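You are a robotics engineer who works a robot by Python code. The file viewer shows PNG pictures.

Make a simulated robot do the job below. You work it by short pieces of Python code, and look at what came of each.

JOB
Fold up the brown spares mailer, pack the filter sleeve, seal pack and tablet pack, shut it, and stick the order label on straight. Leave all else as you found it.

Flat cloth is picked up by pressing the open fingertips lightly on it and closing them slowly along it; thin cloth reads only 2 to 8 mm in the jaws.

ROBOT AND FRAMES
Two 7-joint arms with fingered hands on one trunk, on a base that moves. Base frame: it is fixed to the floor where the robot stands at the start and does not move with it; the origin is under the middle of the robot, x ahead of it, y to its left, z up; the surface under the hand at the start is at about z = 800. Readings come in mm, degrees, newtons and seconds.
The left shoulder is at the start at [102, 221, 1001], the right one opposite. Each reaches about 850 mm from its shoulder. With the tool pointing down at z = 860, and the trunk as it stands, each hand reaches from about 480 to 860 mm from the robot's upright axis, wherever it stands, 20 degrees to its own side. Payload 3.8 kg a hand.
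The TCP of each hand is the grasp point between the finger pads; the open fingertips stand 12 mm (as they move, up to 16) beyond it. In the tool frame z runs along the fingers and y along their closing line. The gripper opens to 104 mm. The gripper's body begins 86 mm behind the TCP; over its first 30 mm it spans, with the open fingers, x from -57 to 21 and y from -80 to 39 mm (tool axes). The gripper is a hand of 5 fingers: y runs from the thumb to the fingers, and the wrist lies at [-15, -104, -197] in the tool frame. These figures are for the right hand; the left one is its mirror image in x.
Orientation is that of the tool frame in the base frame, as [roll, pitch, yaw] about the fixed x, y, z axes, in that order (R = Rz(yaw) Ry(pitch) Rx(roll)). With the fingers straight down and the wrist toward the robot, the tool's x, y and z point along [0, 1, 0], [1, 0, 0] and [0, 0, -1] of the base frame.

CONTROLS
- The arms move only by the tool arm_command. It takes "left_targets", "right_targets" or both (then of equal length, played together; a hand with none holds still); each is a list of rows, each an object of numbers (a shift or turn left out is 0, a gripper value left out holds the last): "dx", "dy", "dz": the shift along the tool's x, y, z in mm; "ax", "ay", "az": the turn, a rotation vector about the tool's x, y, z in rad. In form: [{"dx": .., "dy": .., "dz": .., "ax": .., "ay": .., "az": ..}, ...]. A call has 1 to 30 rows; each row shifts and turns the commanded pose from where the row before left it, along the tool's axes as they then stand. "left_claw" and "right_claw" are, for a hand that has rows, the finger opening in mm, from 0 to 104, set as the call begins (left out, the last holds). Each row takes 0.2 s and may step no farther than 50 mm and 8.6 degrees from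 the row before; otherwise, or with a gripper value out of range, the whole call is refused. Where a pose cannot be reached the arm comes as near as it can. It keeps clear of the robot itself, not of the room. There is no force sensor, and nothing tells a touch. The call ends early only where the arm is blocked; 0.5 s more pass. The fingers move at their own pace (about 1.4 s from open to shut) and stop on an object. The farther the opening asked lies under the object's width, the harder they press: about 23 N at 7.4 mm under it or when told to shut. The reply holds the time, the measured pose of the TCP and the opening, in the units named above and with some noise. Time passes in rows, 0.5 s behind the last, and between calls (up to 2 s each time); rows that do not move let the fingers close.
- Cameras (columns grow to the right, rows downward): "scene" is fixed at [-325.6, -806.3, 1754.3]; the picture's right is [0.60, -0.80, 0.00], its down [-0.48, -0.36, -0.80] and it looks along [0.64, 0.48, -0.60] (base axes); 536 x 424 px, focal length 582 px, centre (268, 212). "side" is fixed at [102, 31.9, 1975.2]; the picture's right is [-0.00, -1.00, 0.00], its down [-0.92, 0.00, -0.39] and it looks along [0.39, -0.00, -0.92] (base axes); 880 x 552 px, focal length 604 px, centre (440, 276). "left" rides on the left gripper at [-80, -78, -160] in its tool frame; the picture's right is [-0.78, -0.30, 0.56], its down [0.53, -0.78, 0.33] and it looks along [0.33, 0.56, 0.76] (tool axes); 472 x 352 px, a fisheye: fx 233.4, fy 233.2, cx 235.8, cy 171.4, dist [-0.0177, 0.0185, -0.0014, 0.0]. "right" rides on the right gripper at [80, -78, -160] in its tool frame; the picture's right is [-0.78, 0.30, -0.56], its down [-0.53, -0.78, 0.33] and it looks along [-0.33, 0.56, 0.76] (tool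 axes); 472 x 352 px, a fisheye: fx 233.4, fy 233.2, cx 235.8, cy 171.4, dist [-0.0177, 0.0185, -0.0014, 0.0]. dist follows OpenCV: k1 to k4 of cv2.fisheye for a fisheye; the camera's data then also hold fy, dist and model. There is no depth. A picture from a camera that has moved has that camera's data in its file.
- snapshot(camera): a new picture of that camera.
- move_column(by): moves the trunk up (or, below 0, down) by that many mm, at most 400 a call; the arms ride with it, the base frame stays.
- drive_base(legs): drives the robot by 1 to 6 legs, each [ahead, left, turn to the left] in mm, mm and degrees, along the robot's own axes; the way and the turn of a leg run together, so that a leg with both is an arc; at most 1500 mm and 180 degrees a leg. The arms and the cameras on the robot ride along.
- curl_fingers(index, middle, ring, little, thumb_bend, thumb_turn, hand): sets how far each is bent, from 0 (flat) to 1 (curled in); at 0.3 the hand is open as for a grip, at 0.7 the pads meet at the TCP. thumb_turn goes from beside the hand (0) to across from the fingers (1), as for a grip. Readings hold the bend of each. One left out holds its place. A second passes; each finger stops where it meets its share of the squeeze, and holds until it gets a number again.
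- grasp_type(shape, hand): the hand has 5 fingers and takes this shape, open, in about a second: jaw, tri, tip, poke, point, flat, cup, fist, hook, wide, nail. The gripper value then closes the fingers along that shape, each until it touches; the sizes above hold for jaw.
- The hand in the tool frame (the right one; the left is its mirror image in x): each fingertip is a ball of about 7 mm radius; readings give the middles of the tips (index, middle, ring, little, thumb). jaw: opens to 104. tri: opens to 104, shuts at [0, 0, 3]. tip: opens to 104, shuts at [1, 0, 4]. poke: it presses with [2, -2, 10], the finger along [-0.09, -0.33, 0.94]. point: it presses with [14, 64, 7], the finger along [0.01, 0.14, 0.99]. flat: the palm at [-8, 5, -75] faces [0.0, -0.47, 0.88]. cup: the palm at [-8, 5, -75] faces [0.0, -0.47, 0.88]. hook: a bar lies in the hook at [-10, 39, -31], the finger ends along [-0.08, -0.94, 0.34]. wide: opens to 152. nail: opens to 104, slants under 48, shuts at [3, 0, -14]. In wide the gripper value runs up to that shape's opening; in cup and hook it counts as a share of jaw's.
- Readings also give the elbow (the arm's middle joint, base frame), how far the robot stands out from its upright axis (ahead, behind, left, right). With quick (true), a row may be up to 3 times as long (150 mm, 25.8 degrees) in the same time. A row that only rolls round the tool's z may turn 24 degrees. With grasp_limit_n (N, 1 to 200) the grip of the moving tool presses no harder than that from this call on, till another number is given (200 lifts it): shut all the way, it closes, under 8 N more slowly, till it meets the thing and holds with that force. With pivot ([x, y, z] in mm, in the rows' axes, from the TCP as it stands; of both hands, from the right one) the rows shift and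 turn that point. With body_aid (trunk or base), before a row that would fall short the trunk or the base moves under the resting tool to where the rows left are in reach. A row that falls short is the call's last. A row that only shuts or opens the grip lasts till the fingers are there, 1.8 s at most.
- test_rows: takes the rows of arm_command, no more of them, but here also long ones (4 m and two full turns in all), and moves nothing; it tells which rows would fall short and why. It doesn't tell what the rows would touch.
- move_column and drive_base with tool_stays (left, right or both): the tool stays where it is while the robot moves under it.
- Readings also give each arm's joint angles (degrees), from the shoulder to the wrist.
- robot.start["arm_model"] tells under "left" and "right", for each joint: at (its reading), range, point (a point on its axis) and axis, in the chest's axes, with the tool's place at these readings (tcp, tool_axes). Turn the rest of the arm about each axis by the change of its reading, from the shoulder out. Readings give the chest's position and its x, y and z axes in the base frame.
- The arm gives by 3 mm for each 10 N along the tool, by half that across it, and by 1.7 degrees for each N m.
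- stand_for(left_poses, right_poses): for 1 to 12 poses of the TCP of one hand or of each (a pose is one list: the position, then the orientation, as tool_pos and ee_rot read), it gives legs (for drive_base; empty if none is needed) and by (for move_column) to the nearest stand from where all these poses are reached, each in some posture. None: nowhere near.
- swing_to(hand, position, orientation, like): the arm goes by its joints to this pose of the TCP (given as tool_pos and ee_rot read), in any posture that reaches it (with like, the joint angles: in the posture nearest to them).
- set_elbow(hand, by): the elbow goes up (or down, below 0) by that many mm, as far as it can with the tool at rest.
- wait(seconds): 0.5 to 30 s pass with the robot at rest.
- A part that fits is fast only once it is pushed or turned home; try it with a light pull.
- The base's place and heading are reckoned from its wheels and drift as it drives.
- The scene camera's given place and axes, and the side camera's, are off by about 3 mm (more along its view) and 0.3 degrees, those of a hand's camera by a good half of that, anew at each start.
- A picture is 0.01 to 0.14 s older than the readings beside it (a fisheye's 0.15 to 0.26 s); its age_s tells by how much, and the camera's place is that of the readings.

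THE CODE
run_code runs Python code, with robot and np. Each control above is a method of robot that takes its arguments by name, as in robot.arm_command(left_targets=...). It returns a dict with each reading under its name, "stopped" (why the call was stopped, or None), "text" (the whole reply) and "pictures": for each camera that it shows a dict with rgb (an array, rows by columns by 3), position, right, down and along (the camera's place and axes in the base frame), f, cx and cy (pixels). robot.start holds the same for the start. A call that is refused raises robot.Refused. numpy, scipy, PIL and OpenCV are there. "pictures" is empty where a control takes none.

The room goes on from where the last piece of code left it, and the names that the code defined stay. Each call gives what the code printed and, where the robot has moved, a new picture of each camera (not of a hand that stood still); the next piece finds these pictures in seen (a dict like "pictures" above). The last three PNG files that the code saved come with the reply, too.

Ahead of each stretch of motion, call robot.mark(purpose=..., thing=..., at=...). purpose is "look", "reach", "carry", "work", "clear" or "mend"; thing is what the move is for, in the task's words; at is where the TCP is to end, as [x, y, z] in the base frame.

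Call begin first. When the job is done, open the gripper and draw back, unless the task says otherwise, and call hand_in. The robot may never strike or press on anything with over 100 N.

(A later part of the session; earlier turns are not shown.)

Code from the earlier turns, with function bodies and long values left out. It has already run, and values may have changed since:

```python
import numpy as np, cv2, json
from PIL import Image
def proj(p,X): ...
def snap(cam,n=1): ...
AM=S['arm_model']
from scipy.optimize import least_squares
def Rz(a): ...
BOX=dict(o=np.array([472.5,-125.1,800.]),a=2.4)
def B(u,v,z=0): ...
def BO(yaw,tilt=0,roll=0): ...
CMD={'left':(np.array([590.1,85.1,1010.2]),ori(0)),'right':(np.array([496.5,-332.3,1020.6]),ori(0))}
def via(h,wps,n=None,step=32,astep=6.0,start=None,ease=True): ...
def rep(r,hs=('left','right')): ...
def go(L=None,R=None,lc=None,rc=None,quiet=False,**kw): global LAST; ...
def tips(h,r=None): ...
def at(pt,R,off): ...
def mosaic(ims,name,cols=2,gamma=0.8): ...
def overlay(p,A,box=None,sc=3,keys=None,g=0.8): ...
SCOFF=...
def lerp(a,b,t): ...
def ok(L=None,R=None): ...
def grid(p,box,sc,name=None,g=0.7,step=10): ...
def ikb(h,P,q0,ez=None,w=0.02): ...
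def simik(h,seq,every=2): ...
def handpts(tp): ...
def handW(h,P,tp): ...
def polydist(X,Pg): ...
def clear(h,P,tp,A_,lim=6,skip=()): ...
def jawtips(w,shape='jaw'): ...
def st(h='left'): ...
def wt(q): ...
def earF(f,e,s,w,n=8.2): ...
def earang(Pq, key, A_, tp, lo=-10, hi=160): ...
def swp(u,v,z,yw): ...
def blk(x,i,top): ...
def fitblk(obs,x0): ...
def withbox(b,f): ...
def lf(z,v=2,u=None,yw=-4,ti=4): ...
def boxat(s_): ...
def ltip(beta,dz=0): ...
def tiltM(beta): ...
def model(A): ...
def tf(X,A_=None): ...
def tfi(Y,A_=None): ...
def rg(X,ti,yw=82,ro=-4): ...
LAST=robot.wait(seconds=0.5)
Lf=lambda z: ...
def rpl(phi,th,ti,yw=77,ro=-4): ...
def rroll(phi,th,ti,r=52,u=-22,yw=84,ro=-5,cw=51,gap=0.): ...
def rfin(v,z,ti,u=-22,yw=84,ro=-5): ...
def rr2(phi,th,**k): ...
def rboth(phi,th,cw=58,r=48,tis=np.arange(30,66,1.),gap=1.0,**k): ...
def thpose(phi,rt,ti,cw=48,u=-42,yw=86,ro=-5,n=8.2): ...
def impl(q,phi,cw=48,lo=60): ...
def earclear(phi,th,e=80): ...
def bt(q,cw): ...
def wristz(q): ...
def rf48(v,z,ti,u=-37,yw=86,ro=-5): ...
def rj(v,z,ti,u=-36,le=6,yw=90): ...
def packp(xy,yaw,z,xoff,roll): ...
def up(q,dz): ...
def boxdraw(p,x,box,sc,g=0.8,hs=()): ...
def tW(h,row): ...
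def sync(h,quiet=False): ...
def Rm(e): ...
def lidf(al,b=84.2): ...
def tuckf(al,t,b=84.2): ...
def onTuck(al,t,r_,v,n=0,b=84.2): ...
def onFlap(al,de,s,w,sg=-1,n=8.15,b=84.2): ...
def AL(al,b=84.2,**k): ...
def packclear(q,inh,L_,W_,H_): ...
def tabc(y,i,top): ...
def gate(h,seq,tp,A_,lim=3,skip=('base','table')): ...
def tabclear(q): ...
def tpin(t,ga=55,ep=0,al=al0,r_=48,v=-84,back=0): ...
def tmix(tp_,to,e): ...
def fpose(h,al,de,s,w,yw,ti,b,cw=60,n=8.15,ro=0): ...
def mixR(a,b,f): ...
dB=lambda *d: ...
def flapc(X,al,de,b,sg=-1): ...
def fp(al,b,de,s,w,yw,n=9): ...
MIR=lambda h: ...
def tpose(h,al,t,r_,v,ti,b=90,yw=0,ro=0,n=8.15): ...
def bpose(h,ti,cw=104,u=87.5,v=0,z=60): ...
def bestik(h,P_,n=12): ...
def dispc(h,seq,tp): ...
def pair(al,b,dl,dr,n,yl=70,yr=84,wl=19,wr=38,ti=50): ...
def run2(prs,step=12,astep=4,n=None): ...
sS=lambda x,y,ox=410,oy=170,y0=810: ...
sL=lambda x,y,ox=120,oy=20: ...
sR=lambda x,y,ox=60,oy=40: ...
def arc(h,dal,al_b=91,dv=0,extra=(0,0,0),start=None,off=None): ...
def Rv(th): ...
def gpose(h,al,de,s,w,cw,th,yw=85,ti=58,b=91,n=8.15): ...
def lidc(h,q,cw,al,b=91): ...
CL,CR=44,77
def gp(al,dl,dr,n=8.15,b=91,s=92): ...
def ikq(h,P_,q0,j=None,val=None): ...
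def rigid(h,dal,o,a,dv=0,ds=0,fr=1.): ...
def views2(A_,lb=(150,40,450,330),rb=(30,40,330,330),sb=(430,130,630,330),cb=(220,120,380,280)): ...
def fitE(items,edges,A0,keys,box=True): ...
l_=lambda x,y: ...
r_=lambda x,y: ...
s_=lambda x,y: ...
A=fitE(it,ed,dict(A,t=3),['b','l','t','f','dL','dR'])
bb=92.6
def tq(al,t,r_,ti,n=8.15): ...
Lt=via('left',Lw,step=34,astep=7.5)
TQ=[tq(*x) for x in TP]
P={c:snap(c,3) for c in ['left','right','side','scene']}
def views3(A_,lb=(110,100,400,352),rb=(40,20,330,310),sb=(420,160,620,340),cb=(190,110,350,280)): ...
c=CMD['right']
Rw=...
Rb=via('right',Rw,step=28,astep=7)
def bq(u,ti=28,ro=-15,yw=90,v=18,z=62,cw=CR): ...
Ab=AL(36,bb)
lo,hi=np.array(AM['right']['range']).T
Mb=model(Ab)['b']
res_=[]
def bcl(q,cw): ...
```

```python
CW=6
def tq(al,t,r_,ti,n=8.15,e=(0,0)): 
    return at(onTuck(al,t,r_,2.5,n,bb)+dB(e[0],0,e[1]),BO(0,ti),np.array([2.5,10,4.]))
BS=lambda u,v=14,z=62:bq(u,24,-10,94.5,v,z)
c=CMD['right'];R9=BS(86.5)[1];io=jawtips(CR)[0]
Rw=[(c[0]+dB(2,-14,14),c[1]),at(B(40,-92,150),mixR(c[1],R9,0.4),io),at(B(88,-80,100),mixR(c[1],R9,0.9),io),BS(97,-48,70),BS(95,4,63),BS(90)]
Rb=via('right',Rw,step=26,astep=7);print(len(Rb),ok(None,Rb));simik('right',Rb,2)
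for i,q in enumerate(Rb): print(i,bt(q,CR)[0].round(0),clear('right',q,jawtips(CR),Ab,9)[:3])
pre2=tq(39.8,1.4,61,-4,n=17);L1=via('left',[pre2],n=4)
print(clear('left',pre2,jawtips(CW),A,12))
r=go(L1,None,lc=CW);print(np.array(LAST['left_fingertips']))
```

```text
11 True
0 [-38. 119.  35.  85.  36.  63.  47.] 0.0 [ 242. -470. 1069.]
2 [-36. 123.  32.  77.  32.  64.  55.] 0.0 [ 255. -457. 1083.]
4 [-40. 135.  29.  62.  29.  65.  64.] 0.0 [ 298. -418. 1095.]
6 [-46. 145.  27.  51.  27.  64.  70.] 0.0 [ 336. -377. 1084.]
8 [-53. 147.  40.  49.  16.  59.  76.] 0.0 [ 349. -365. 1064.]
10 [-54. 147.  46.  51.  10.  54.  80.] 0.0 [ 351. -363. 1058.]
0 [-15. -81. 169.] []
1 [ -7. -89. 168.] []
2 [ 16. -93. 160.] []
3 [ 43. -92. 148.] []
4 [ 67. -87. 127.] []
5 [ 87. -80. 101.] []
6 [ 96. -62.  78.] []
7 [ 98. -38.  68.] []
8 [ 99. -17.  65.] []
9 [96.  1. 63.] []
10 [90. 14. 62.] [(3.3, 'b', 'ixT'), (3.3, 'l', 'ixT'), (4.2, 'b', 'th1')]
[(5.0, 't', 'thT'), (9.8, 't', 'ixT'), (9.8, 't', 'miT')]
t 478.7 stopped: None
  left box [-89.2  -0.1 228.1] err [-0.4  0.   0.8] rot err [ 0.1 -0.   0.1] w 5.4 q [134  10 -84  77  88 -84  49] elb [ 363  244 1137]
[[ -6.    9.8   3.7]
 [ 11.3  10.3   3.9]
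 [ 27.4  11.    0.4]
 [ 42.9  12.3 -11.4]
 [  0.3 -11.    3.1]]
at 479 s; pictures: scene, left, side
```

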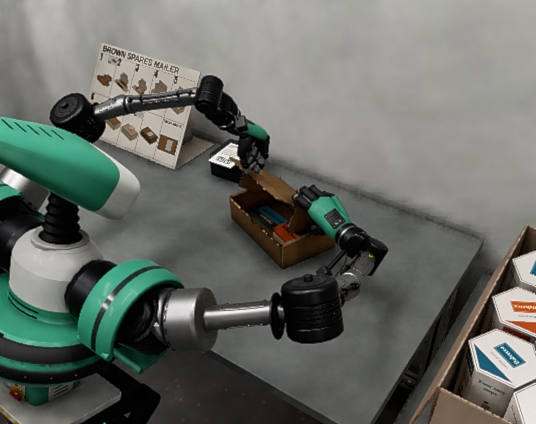

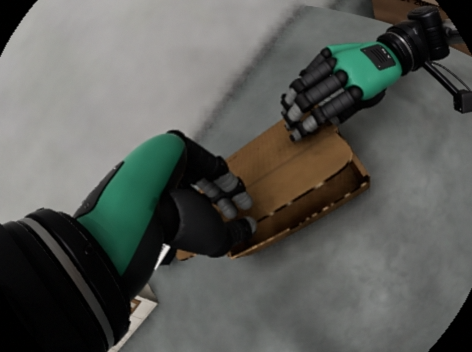

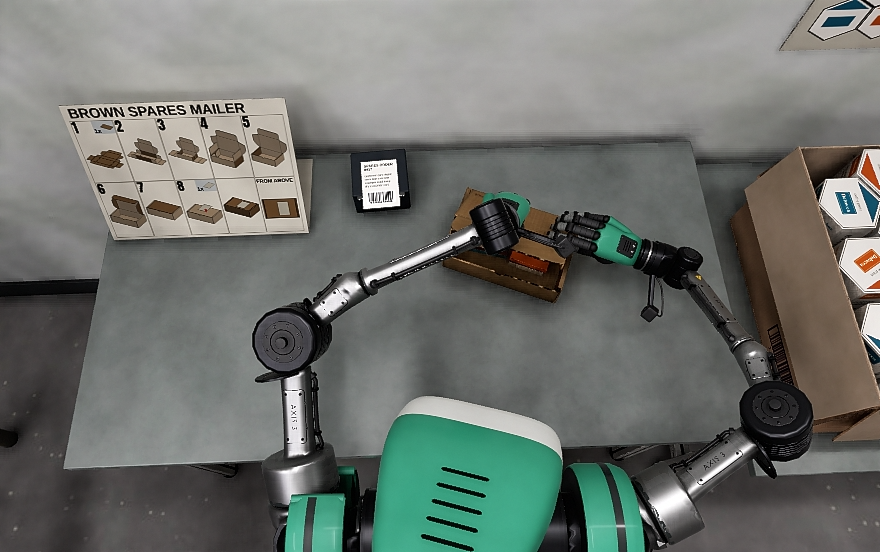

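```python
L2=via('left',[tq(39.8,1.4,60,-4),tq(38,6,59,-2),tq(36,10,58,2,e=(1,-1.5))],step=7,astep=3);print(len(L2))
Rb2=[CMD['right']]*4+Rb
if ok(L2,Rb2):
    robot.mark(purpose='work',thing='tuck flap of the brown spares mailer (right hand backs the box)',at=[float(x) for x in tq(21,98,47,41)[0]])
    r=go(L2,Rb2);st('left');st('right')
    P={c:snap(c,3) for c in ['left','right','side','scene']}
    views3(AL(36,bb,t=10),lb=(130,100,420,352),rb=(0,60,290,350))
```

```text
6
t 482.2 stopped: None
  left box [-104.1    0.1  198.9] err [ 1.6 -0.4  0.6] rot err [-0.1  0.  -0. ] w 6.9 q [134  17 -87  92  82 -78  59] elb [ 361  282 1130]
  right box [ 98.3 -31.9  46.5] err [-1.5 -2.8 -0.9] rot err [-0.1 -0.2  0.1] w 75.8 q [-54 147  46  52  10  54  79] elb [ 348 -364 1060]
left idx [-97.3  -5.8 196.7] mid [-93.9  10.9 196.7] ring [-98.9  27.4 199.5] th [-112.6    0.1  196.3] bend [0.7, 0.68, 0.71, 0.7, 0.68, 1.0]
right idx [91.2 11.7 61. ] mid [106.4  10.1  63.2] ring [121.4   9.5  69.8] th [101.8 -72.7  24.7] bend [0.41, 0.41, 0.4, 0.41, 0.41, 0.99]
at 482 s; pictures: scene, right, left, side, a.png
```

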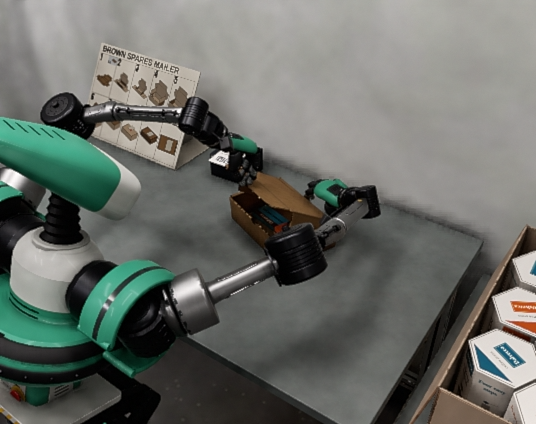

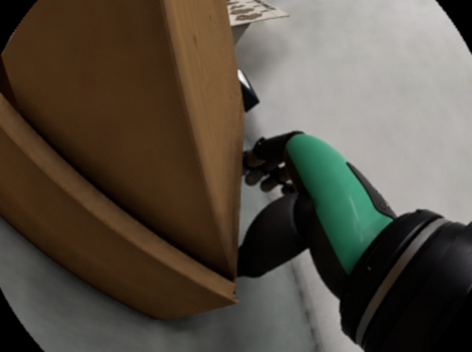

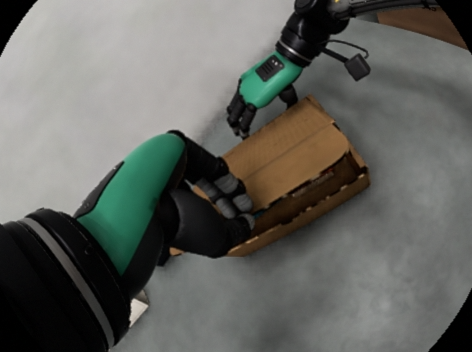

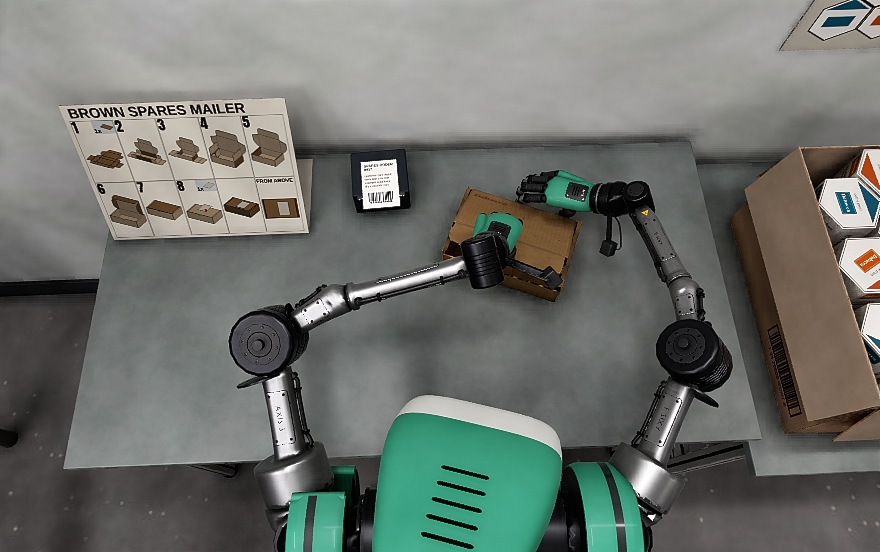

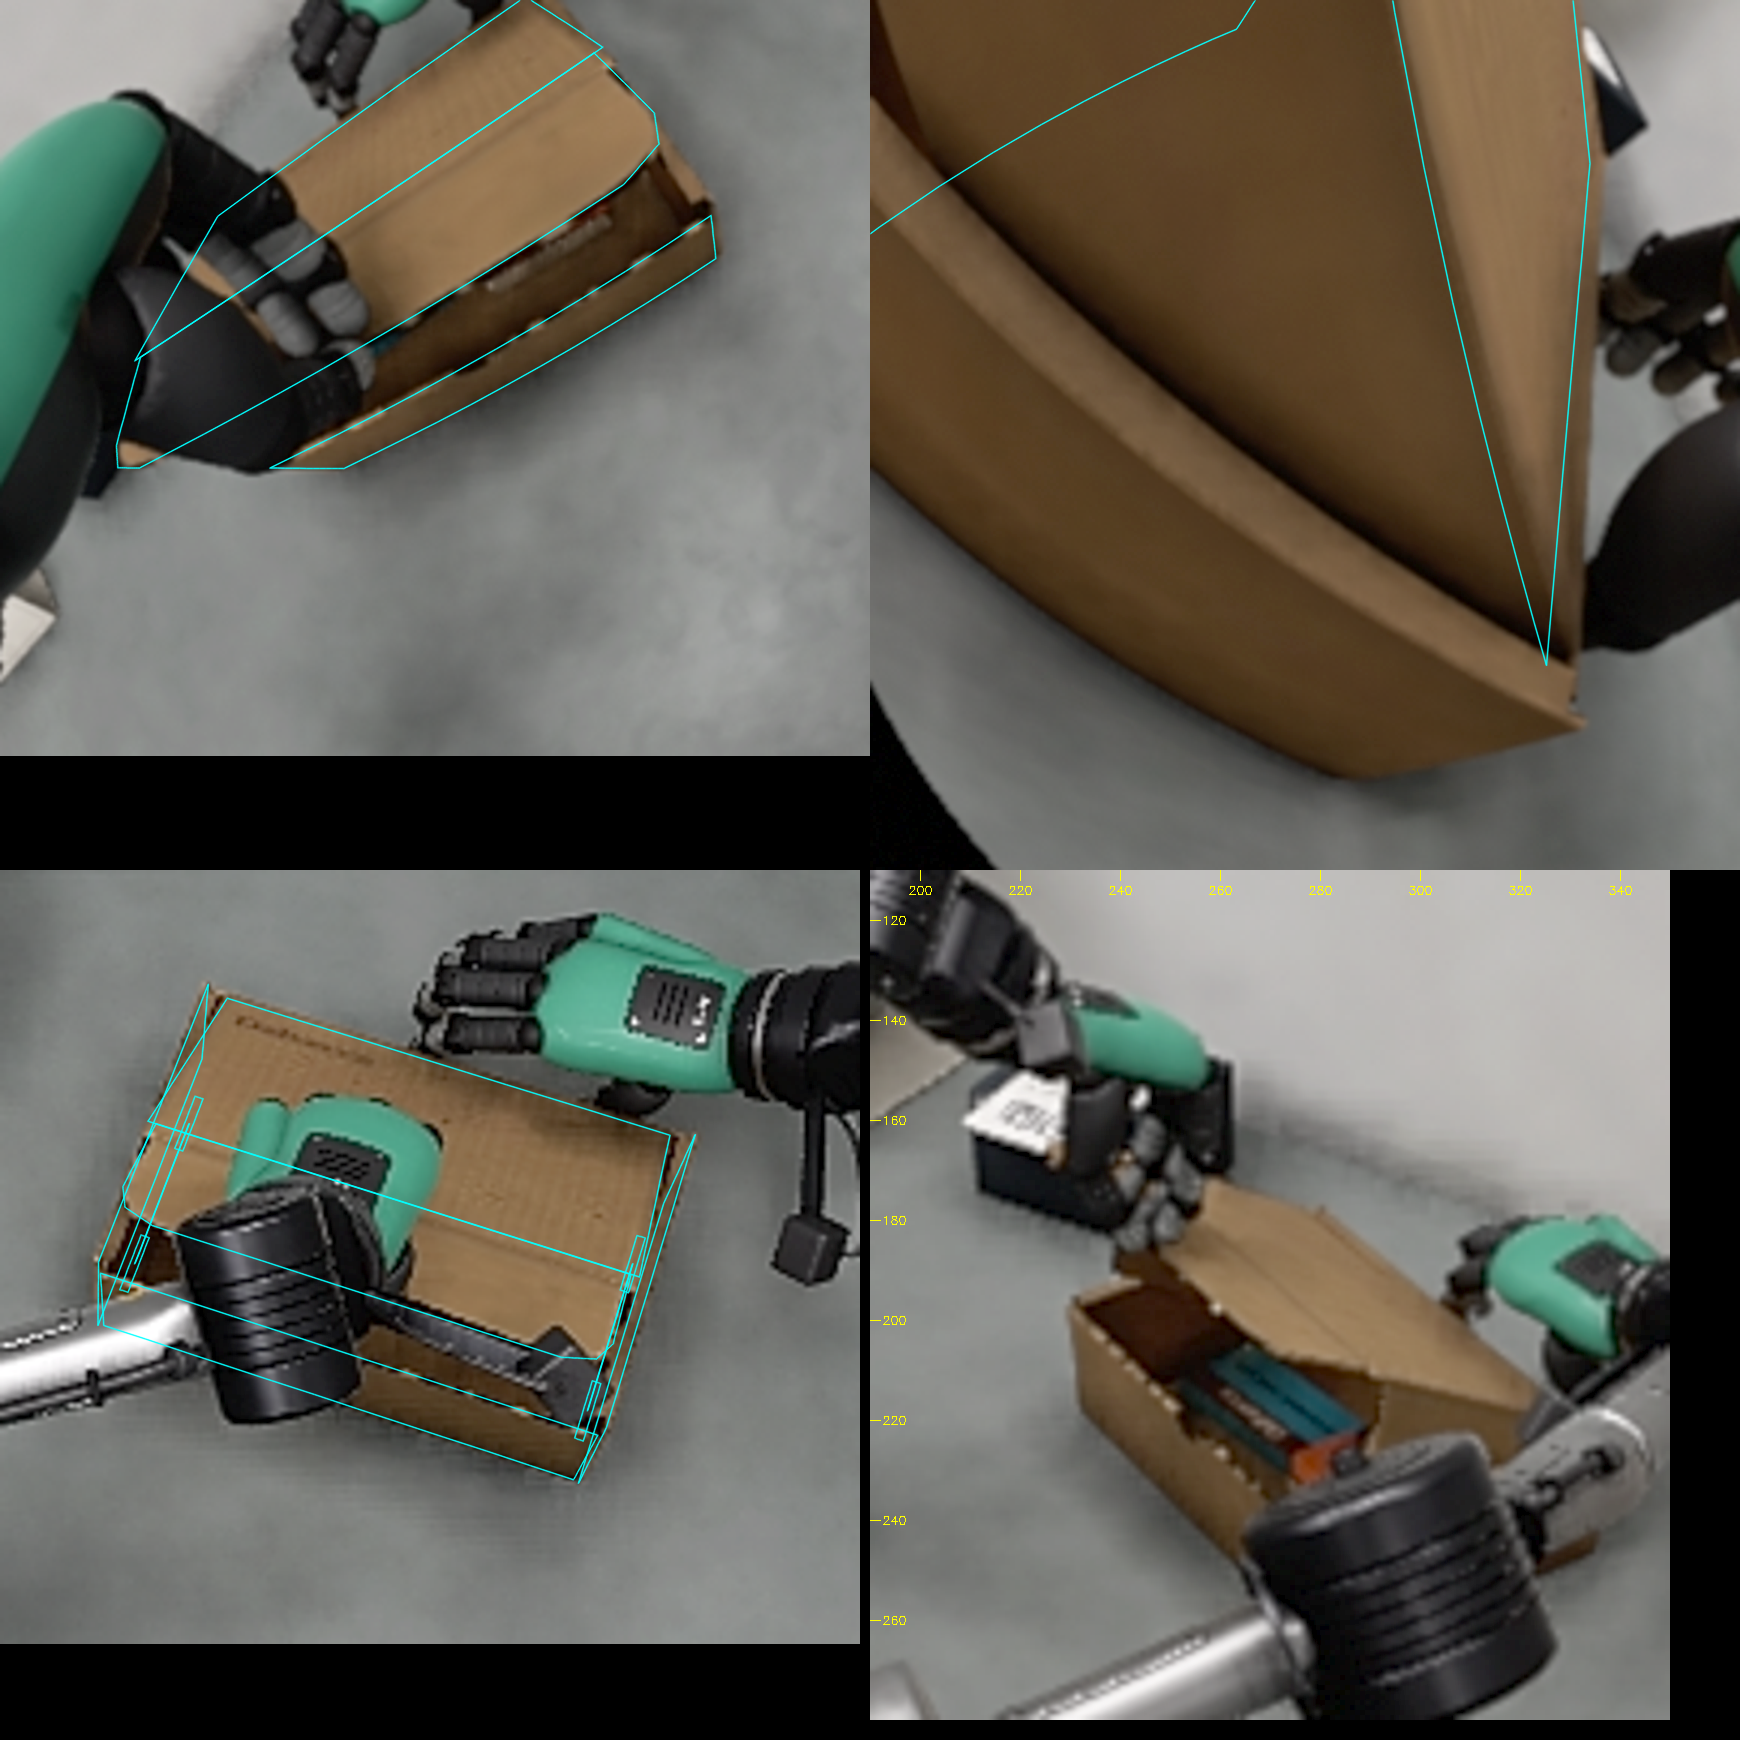

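```python
bb=91.
def ee(d,ang): return (d*np.cos(np.radians(ang)),-d*np.sin(np.radians(ang)))
L3=[CMD['left']]*1+via('left',[tq(35,20,57,14,e=ee(6,44)),tq(35.5,35,56,27,e=ee(8,40)),tq(36,50,55.5,38,e=ee(8,35))],step=7,astep=4);print(len(L3))
R3=via('right',[BS(84.5),BS(82.5)],n=6)
if ok(L3,R3):
    r=go(L3,R3);st('left');st('right');print(np.array(LAST['left_fingertips']))
    P={c:snap(c,3) for c in ['left','right','side','scene']}
    views3(AL(36,bb,t=50),lb=(130,60,420,330),rb=(0,60,290,350))
```

```text
12
t 485.1 stopped: None
  left box [-106.1   -1.1  152.9] err [-0.8 -0.9  2.6] rot err [ 0.1 -0.4 -0.1] w 8.5 q [ 128   27 -100  124   27  -72   96] elb [ 357  330 1092]
  right box [ 92.7 -28.8  48.8] err [ 1.4 -0.6  1.4] rot err [ 0.2 -0.2 -0.1] w 75.3 q [-53 146  45  55  10  53  79] elb [ 347 -371 1066]
left idx [-96.   -7.4 156.8] mid [-95.9   9.9 156. ] ring [-97.4  25.2 160. ] th [-111.6   -0.8  145.1] bend [0.68, 0.68, 0.68, 0.68, 0.67, 1.0]
right idx [83.1 14.2 62.7] mid [100.9  13.   65.7] ring [116.   12.5  72.2] th [ 96.1 -69.5  26.7] bend [0.4, 0.41, 0.4, 0.41, 0.41, 0.99]
[[ -6.2  10.4   3.2]
 [ 11.1   9.9   3.9]
 [ 26.4  11.2  -0.1]
 [ 42.9  12.8 -12.8]
 [  0.3  -9.1   2.7]]
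at 485 s; pictures: scene, right, left, side, a.png
```

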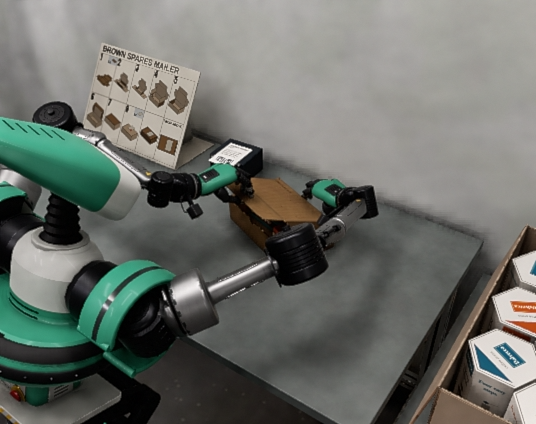

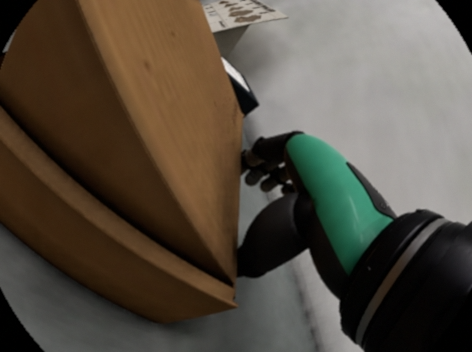

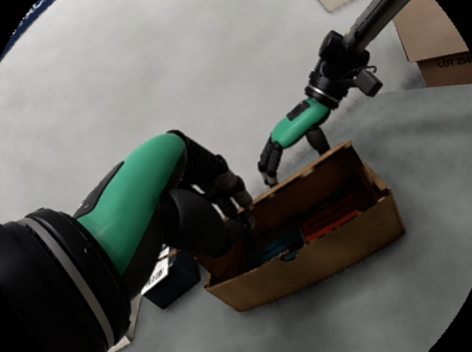

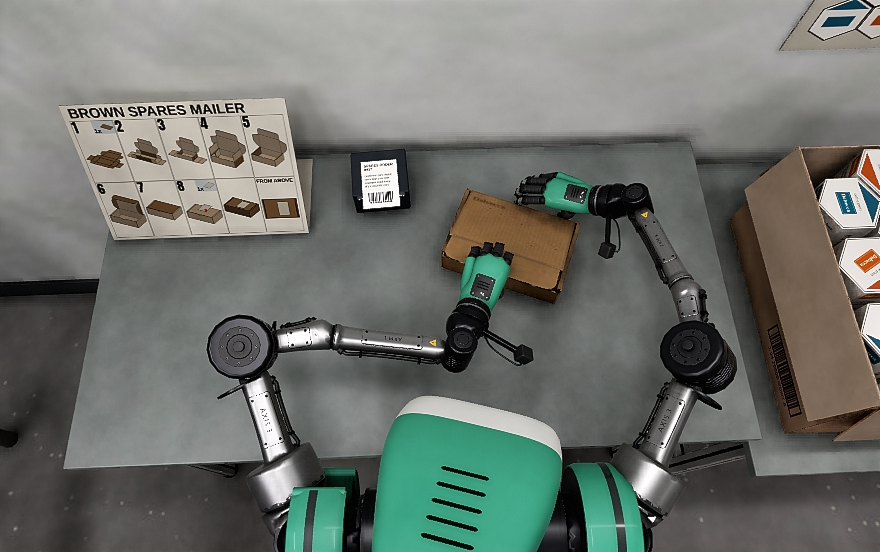

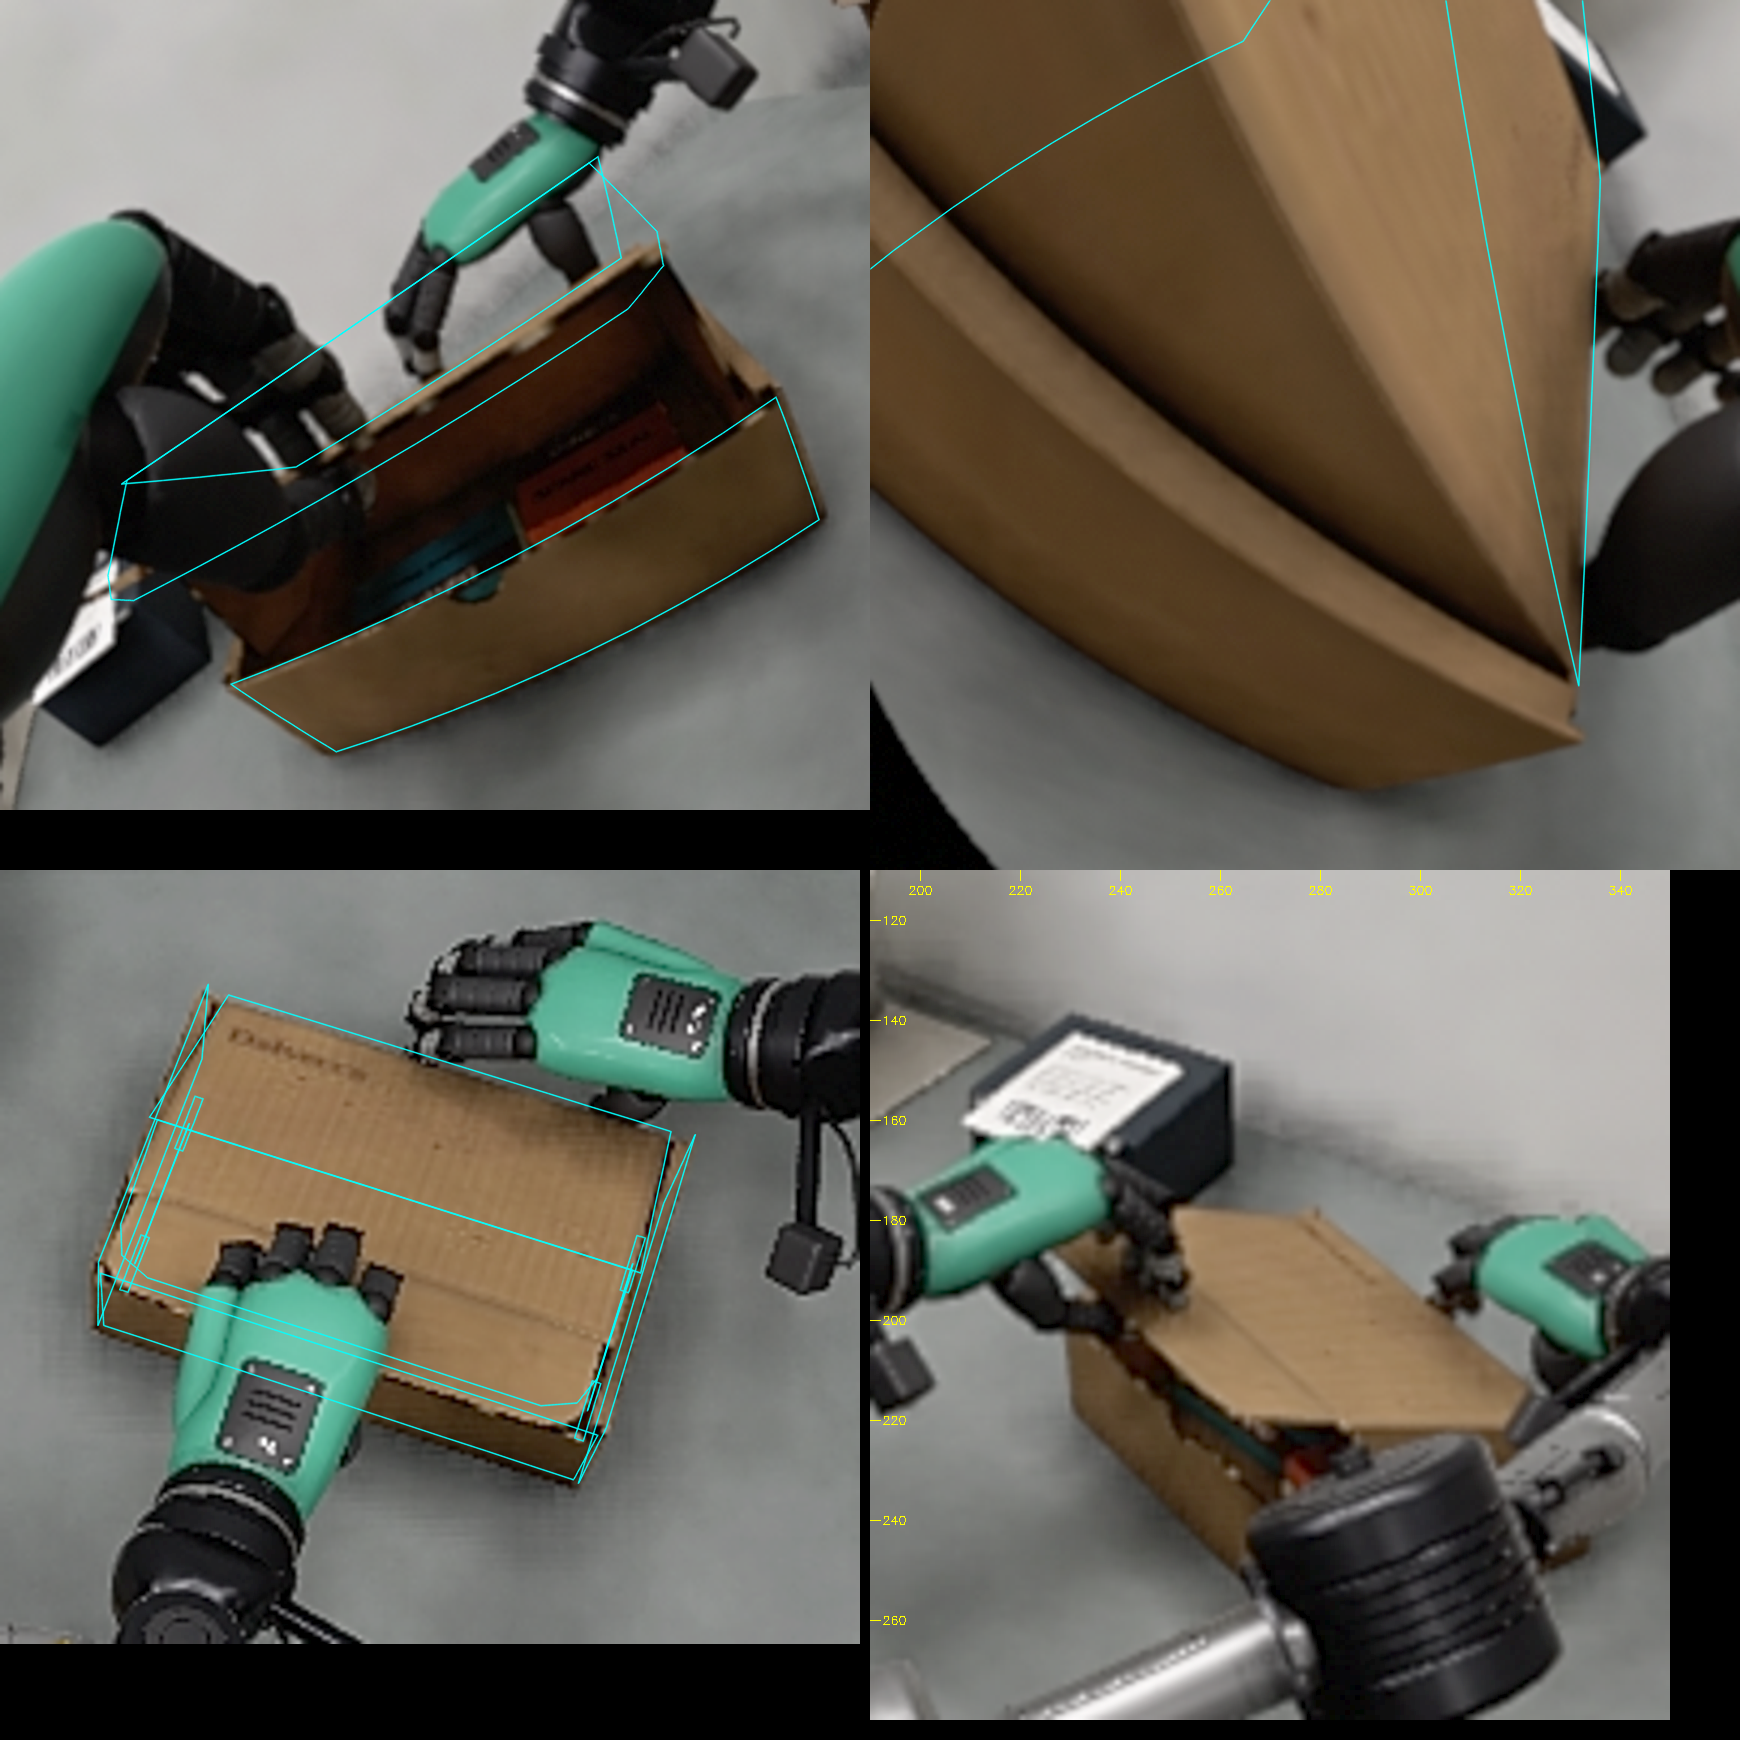

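```python
S=P['side'];Rc=P['right'];Lc=P['left'];Sc=P['scene']
def dots(p,box,sc,h='left',g=0.6):
    im=np.array(grid(p,box,sc,g=g,step=10));off=SCOFF if 580<p['f']<590 else 0
    for T in tips(h)[[0,1,4]]:
        U=(proj(p,B(*T))[0]-off-box[:2]+0.5)*sc;cv2.circle(im,tuple(int(x) for x in U),3,(255,0,0),-1)
    return Image.fromarray(im)
mosaic([dots(Lc,(190,160,300,270),8,g=0.5),dots(Sc,(215,165,305,235),10),grid(S,(435,180,590,310),5.8,step=10),grid(Lc,(280,120,400,240),7,step=10,g=0.55)],'a.png',gamma=1)
```

```text
at 485 s; pictures: a.png
```

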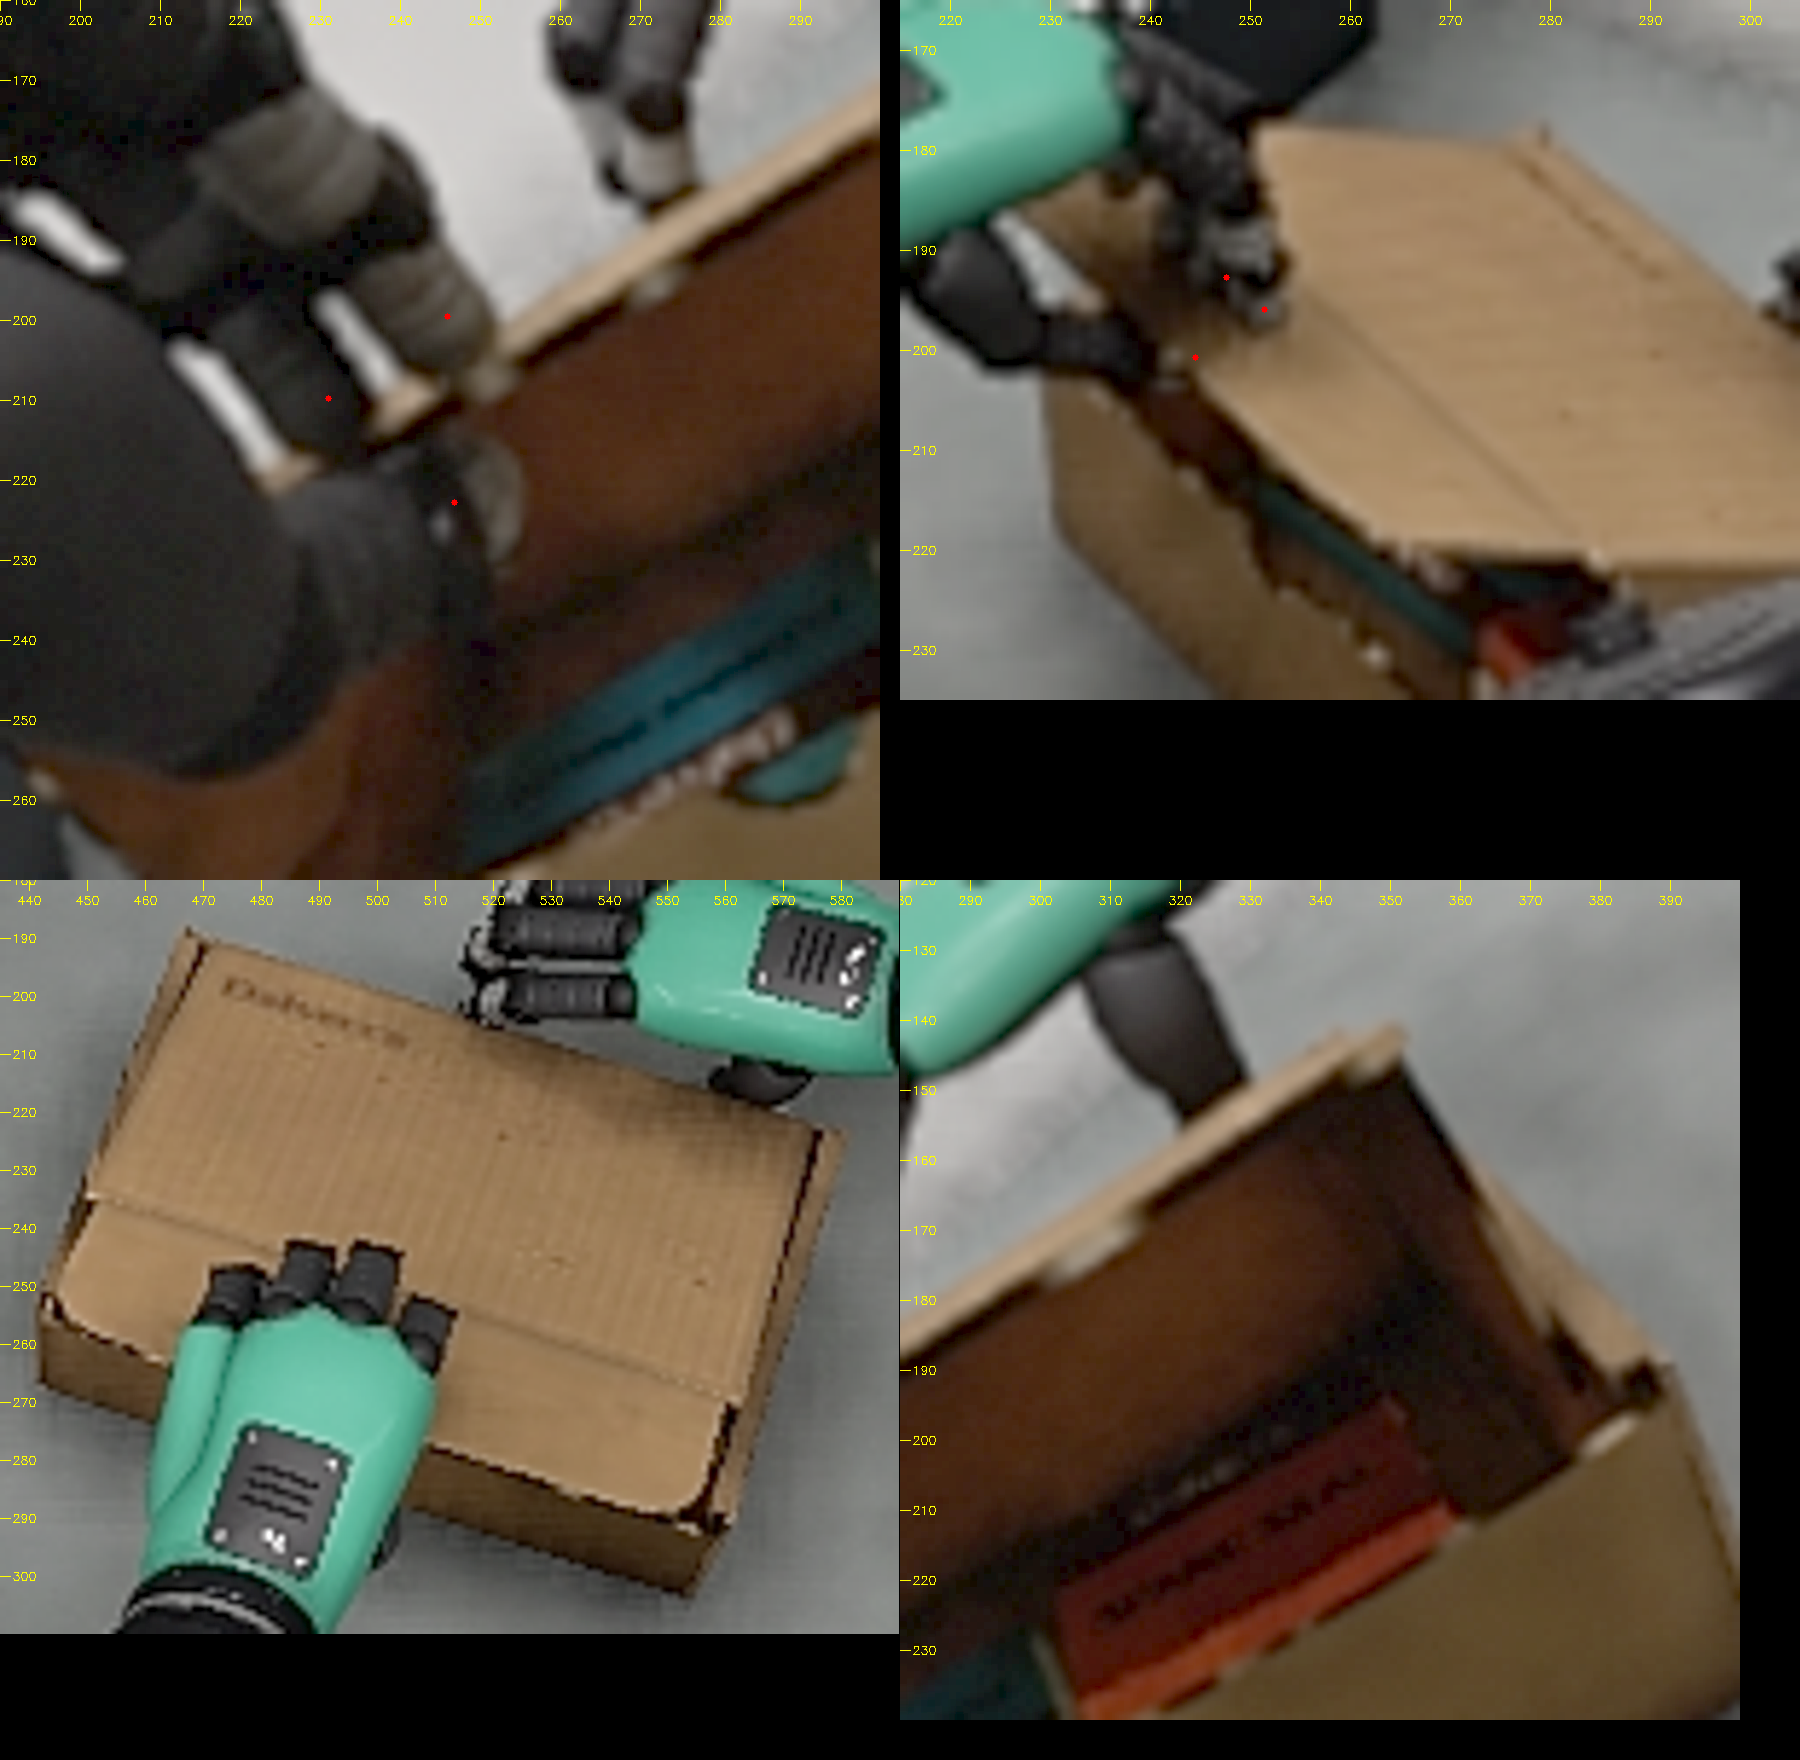

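```python
robot.mark(purpose='mend',thing='tuck flap of the brown spares mailer (edge slid past the thumb)',at=[float(x) for x in CMD['left'][0]])
LAST=robot.curl_fingers(index=0.3,middle=0.3,ring=0.28,little=0.3,hand='left');rep(LAST);st('left');print(np.array(LAST['left_fingertips']))
P={c:snap(c,3) for c in ['left','right','side','scene']}
views3(AL(36,bb,t=2),lb=(130,60,420,330),rb=(0,0,290,290))
H_=handpts(jawtips(104));print(H_[H_[:,4]==2][[0,-1],:4].round(0))
```

```text
t 486.4 stopped: None
  left box [-105.    -0.3  149.6] err [ 0.5 -0.5 -0.7] rot err [ 0.1 -0.  -0.1] w 45.7 q [ 128   27 -100  123   27  -72   96] elb [ 359  332 1090]
  right box [ 93.  -28.8  47.3] err [ 1.7 -0.7 -0.1] rot err [ 0.  -0.2  0.1] w 76.8 q [-52 146  45  55  10  53  79] elb [ 345 -369 1065]
left idx [-61.7  -6.2 178.8] mid [-59.2  10.2 177.4] ring [-59.6  26.5 183.8] th [-110.6    0.   141.9] bend [0.36, 0.34, 0.32, 0.38, 0.67, 1.0]
[[ -5.7  52.1   3.7]
 [ 10.7  53.2   6.3]
 [ 27.   56.8   1. ]
 [ 42.2  51.6 -16.2]
 [  0.3  -9.1   2.7]]
[[  7.  51. -20.   8.]
 [  6.  59.   3.   7.]]
at 487 s; pictures: scene, left, side, a.png
```

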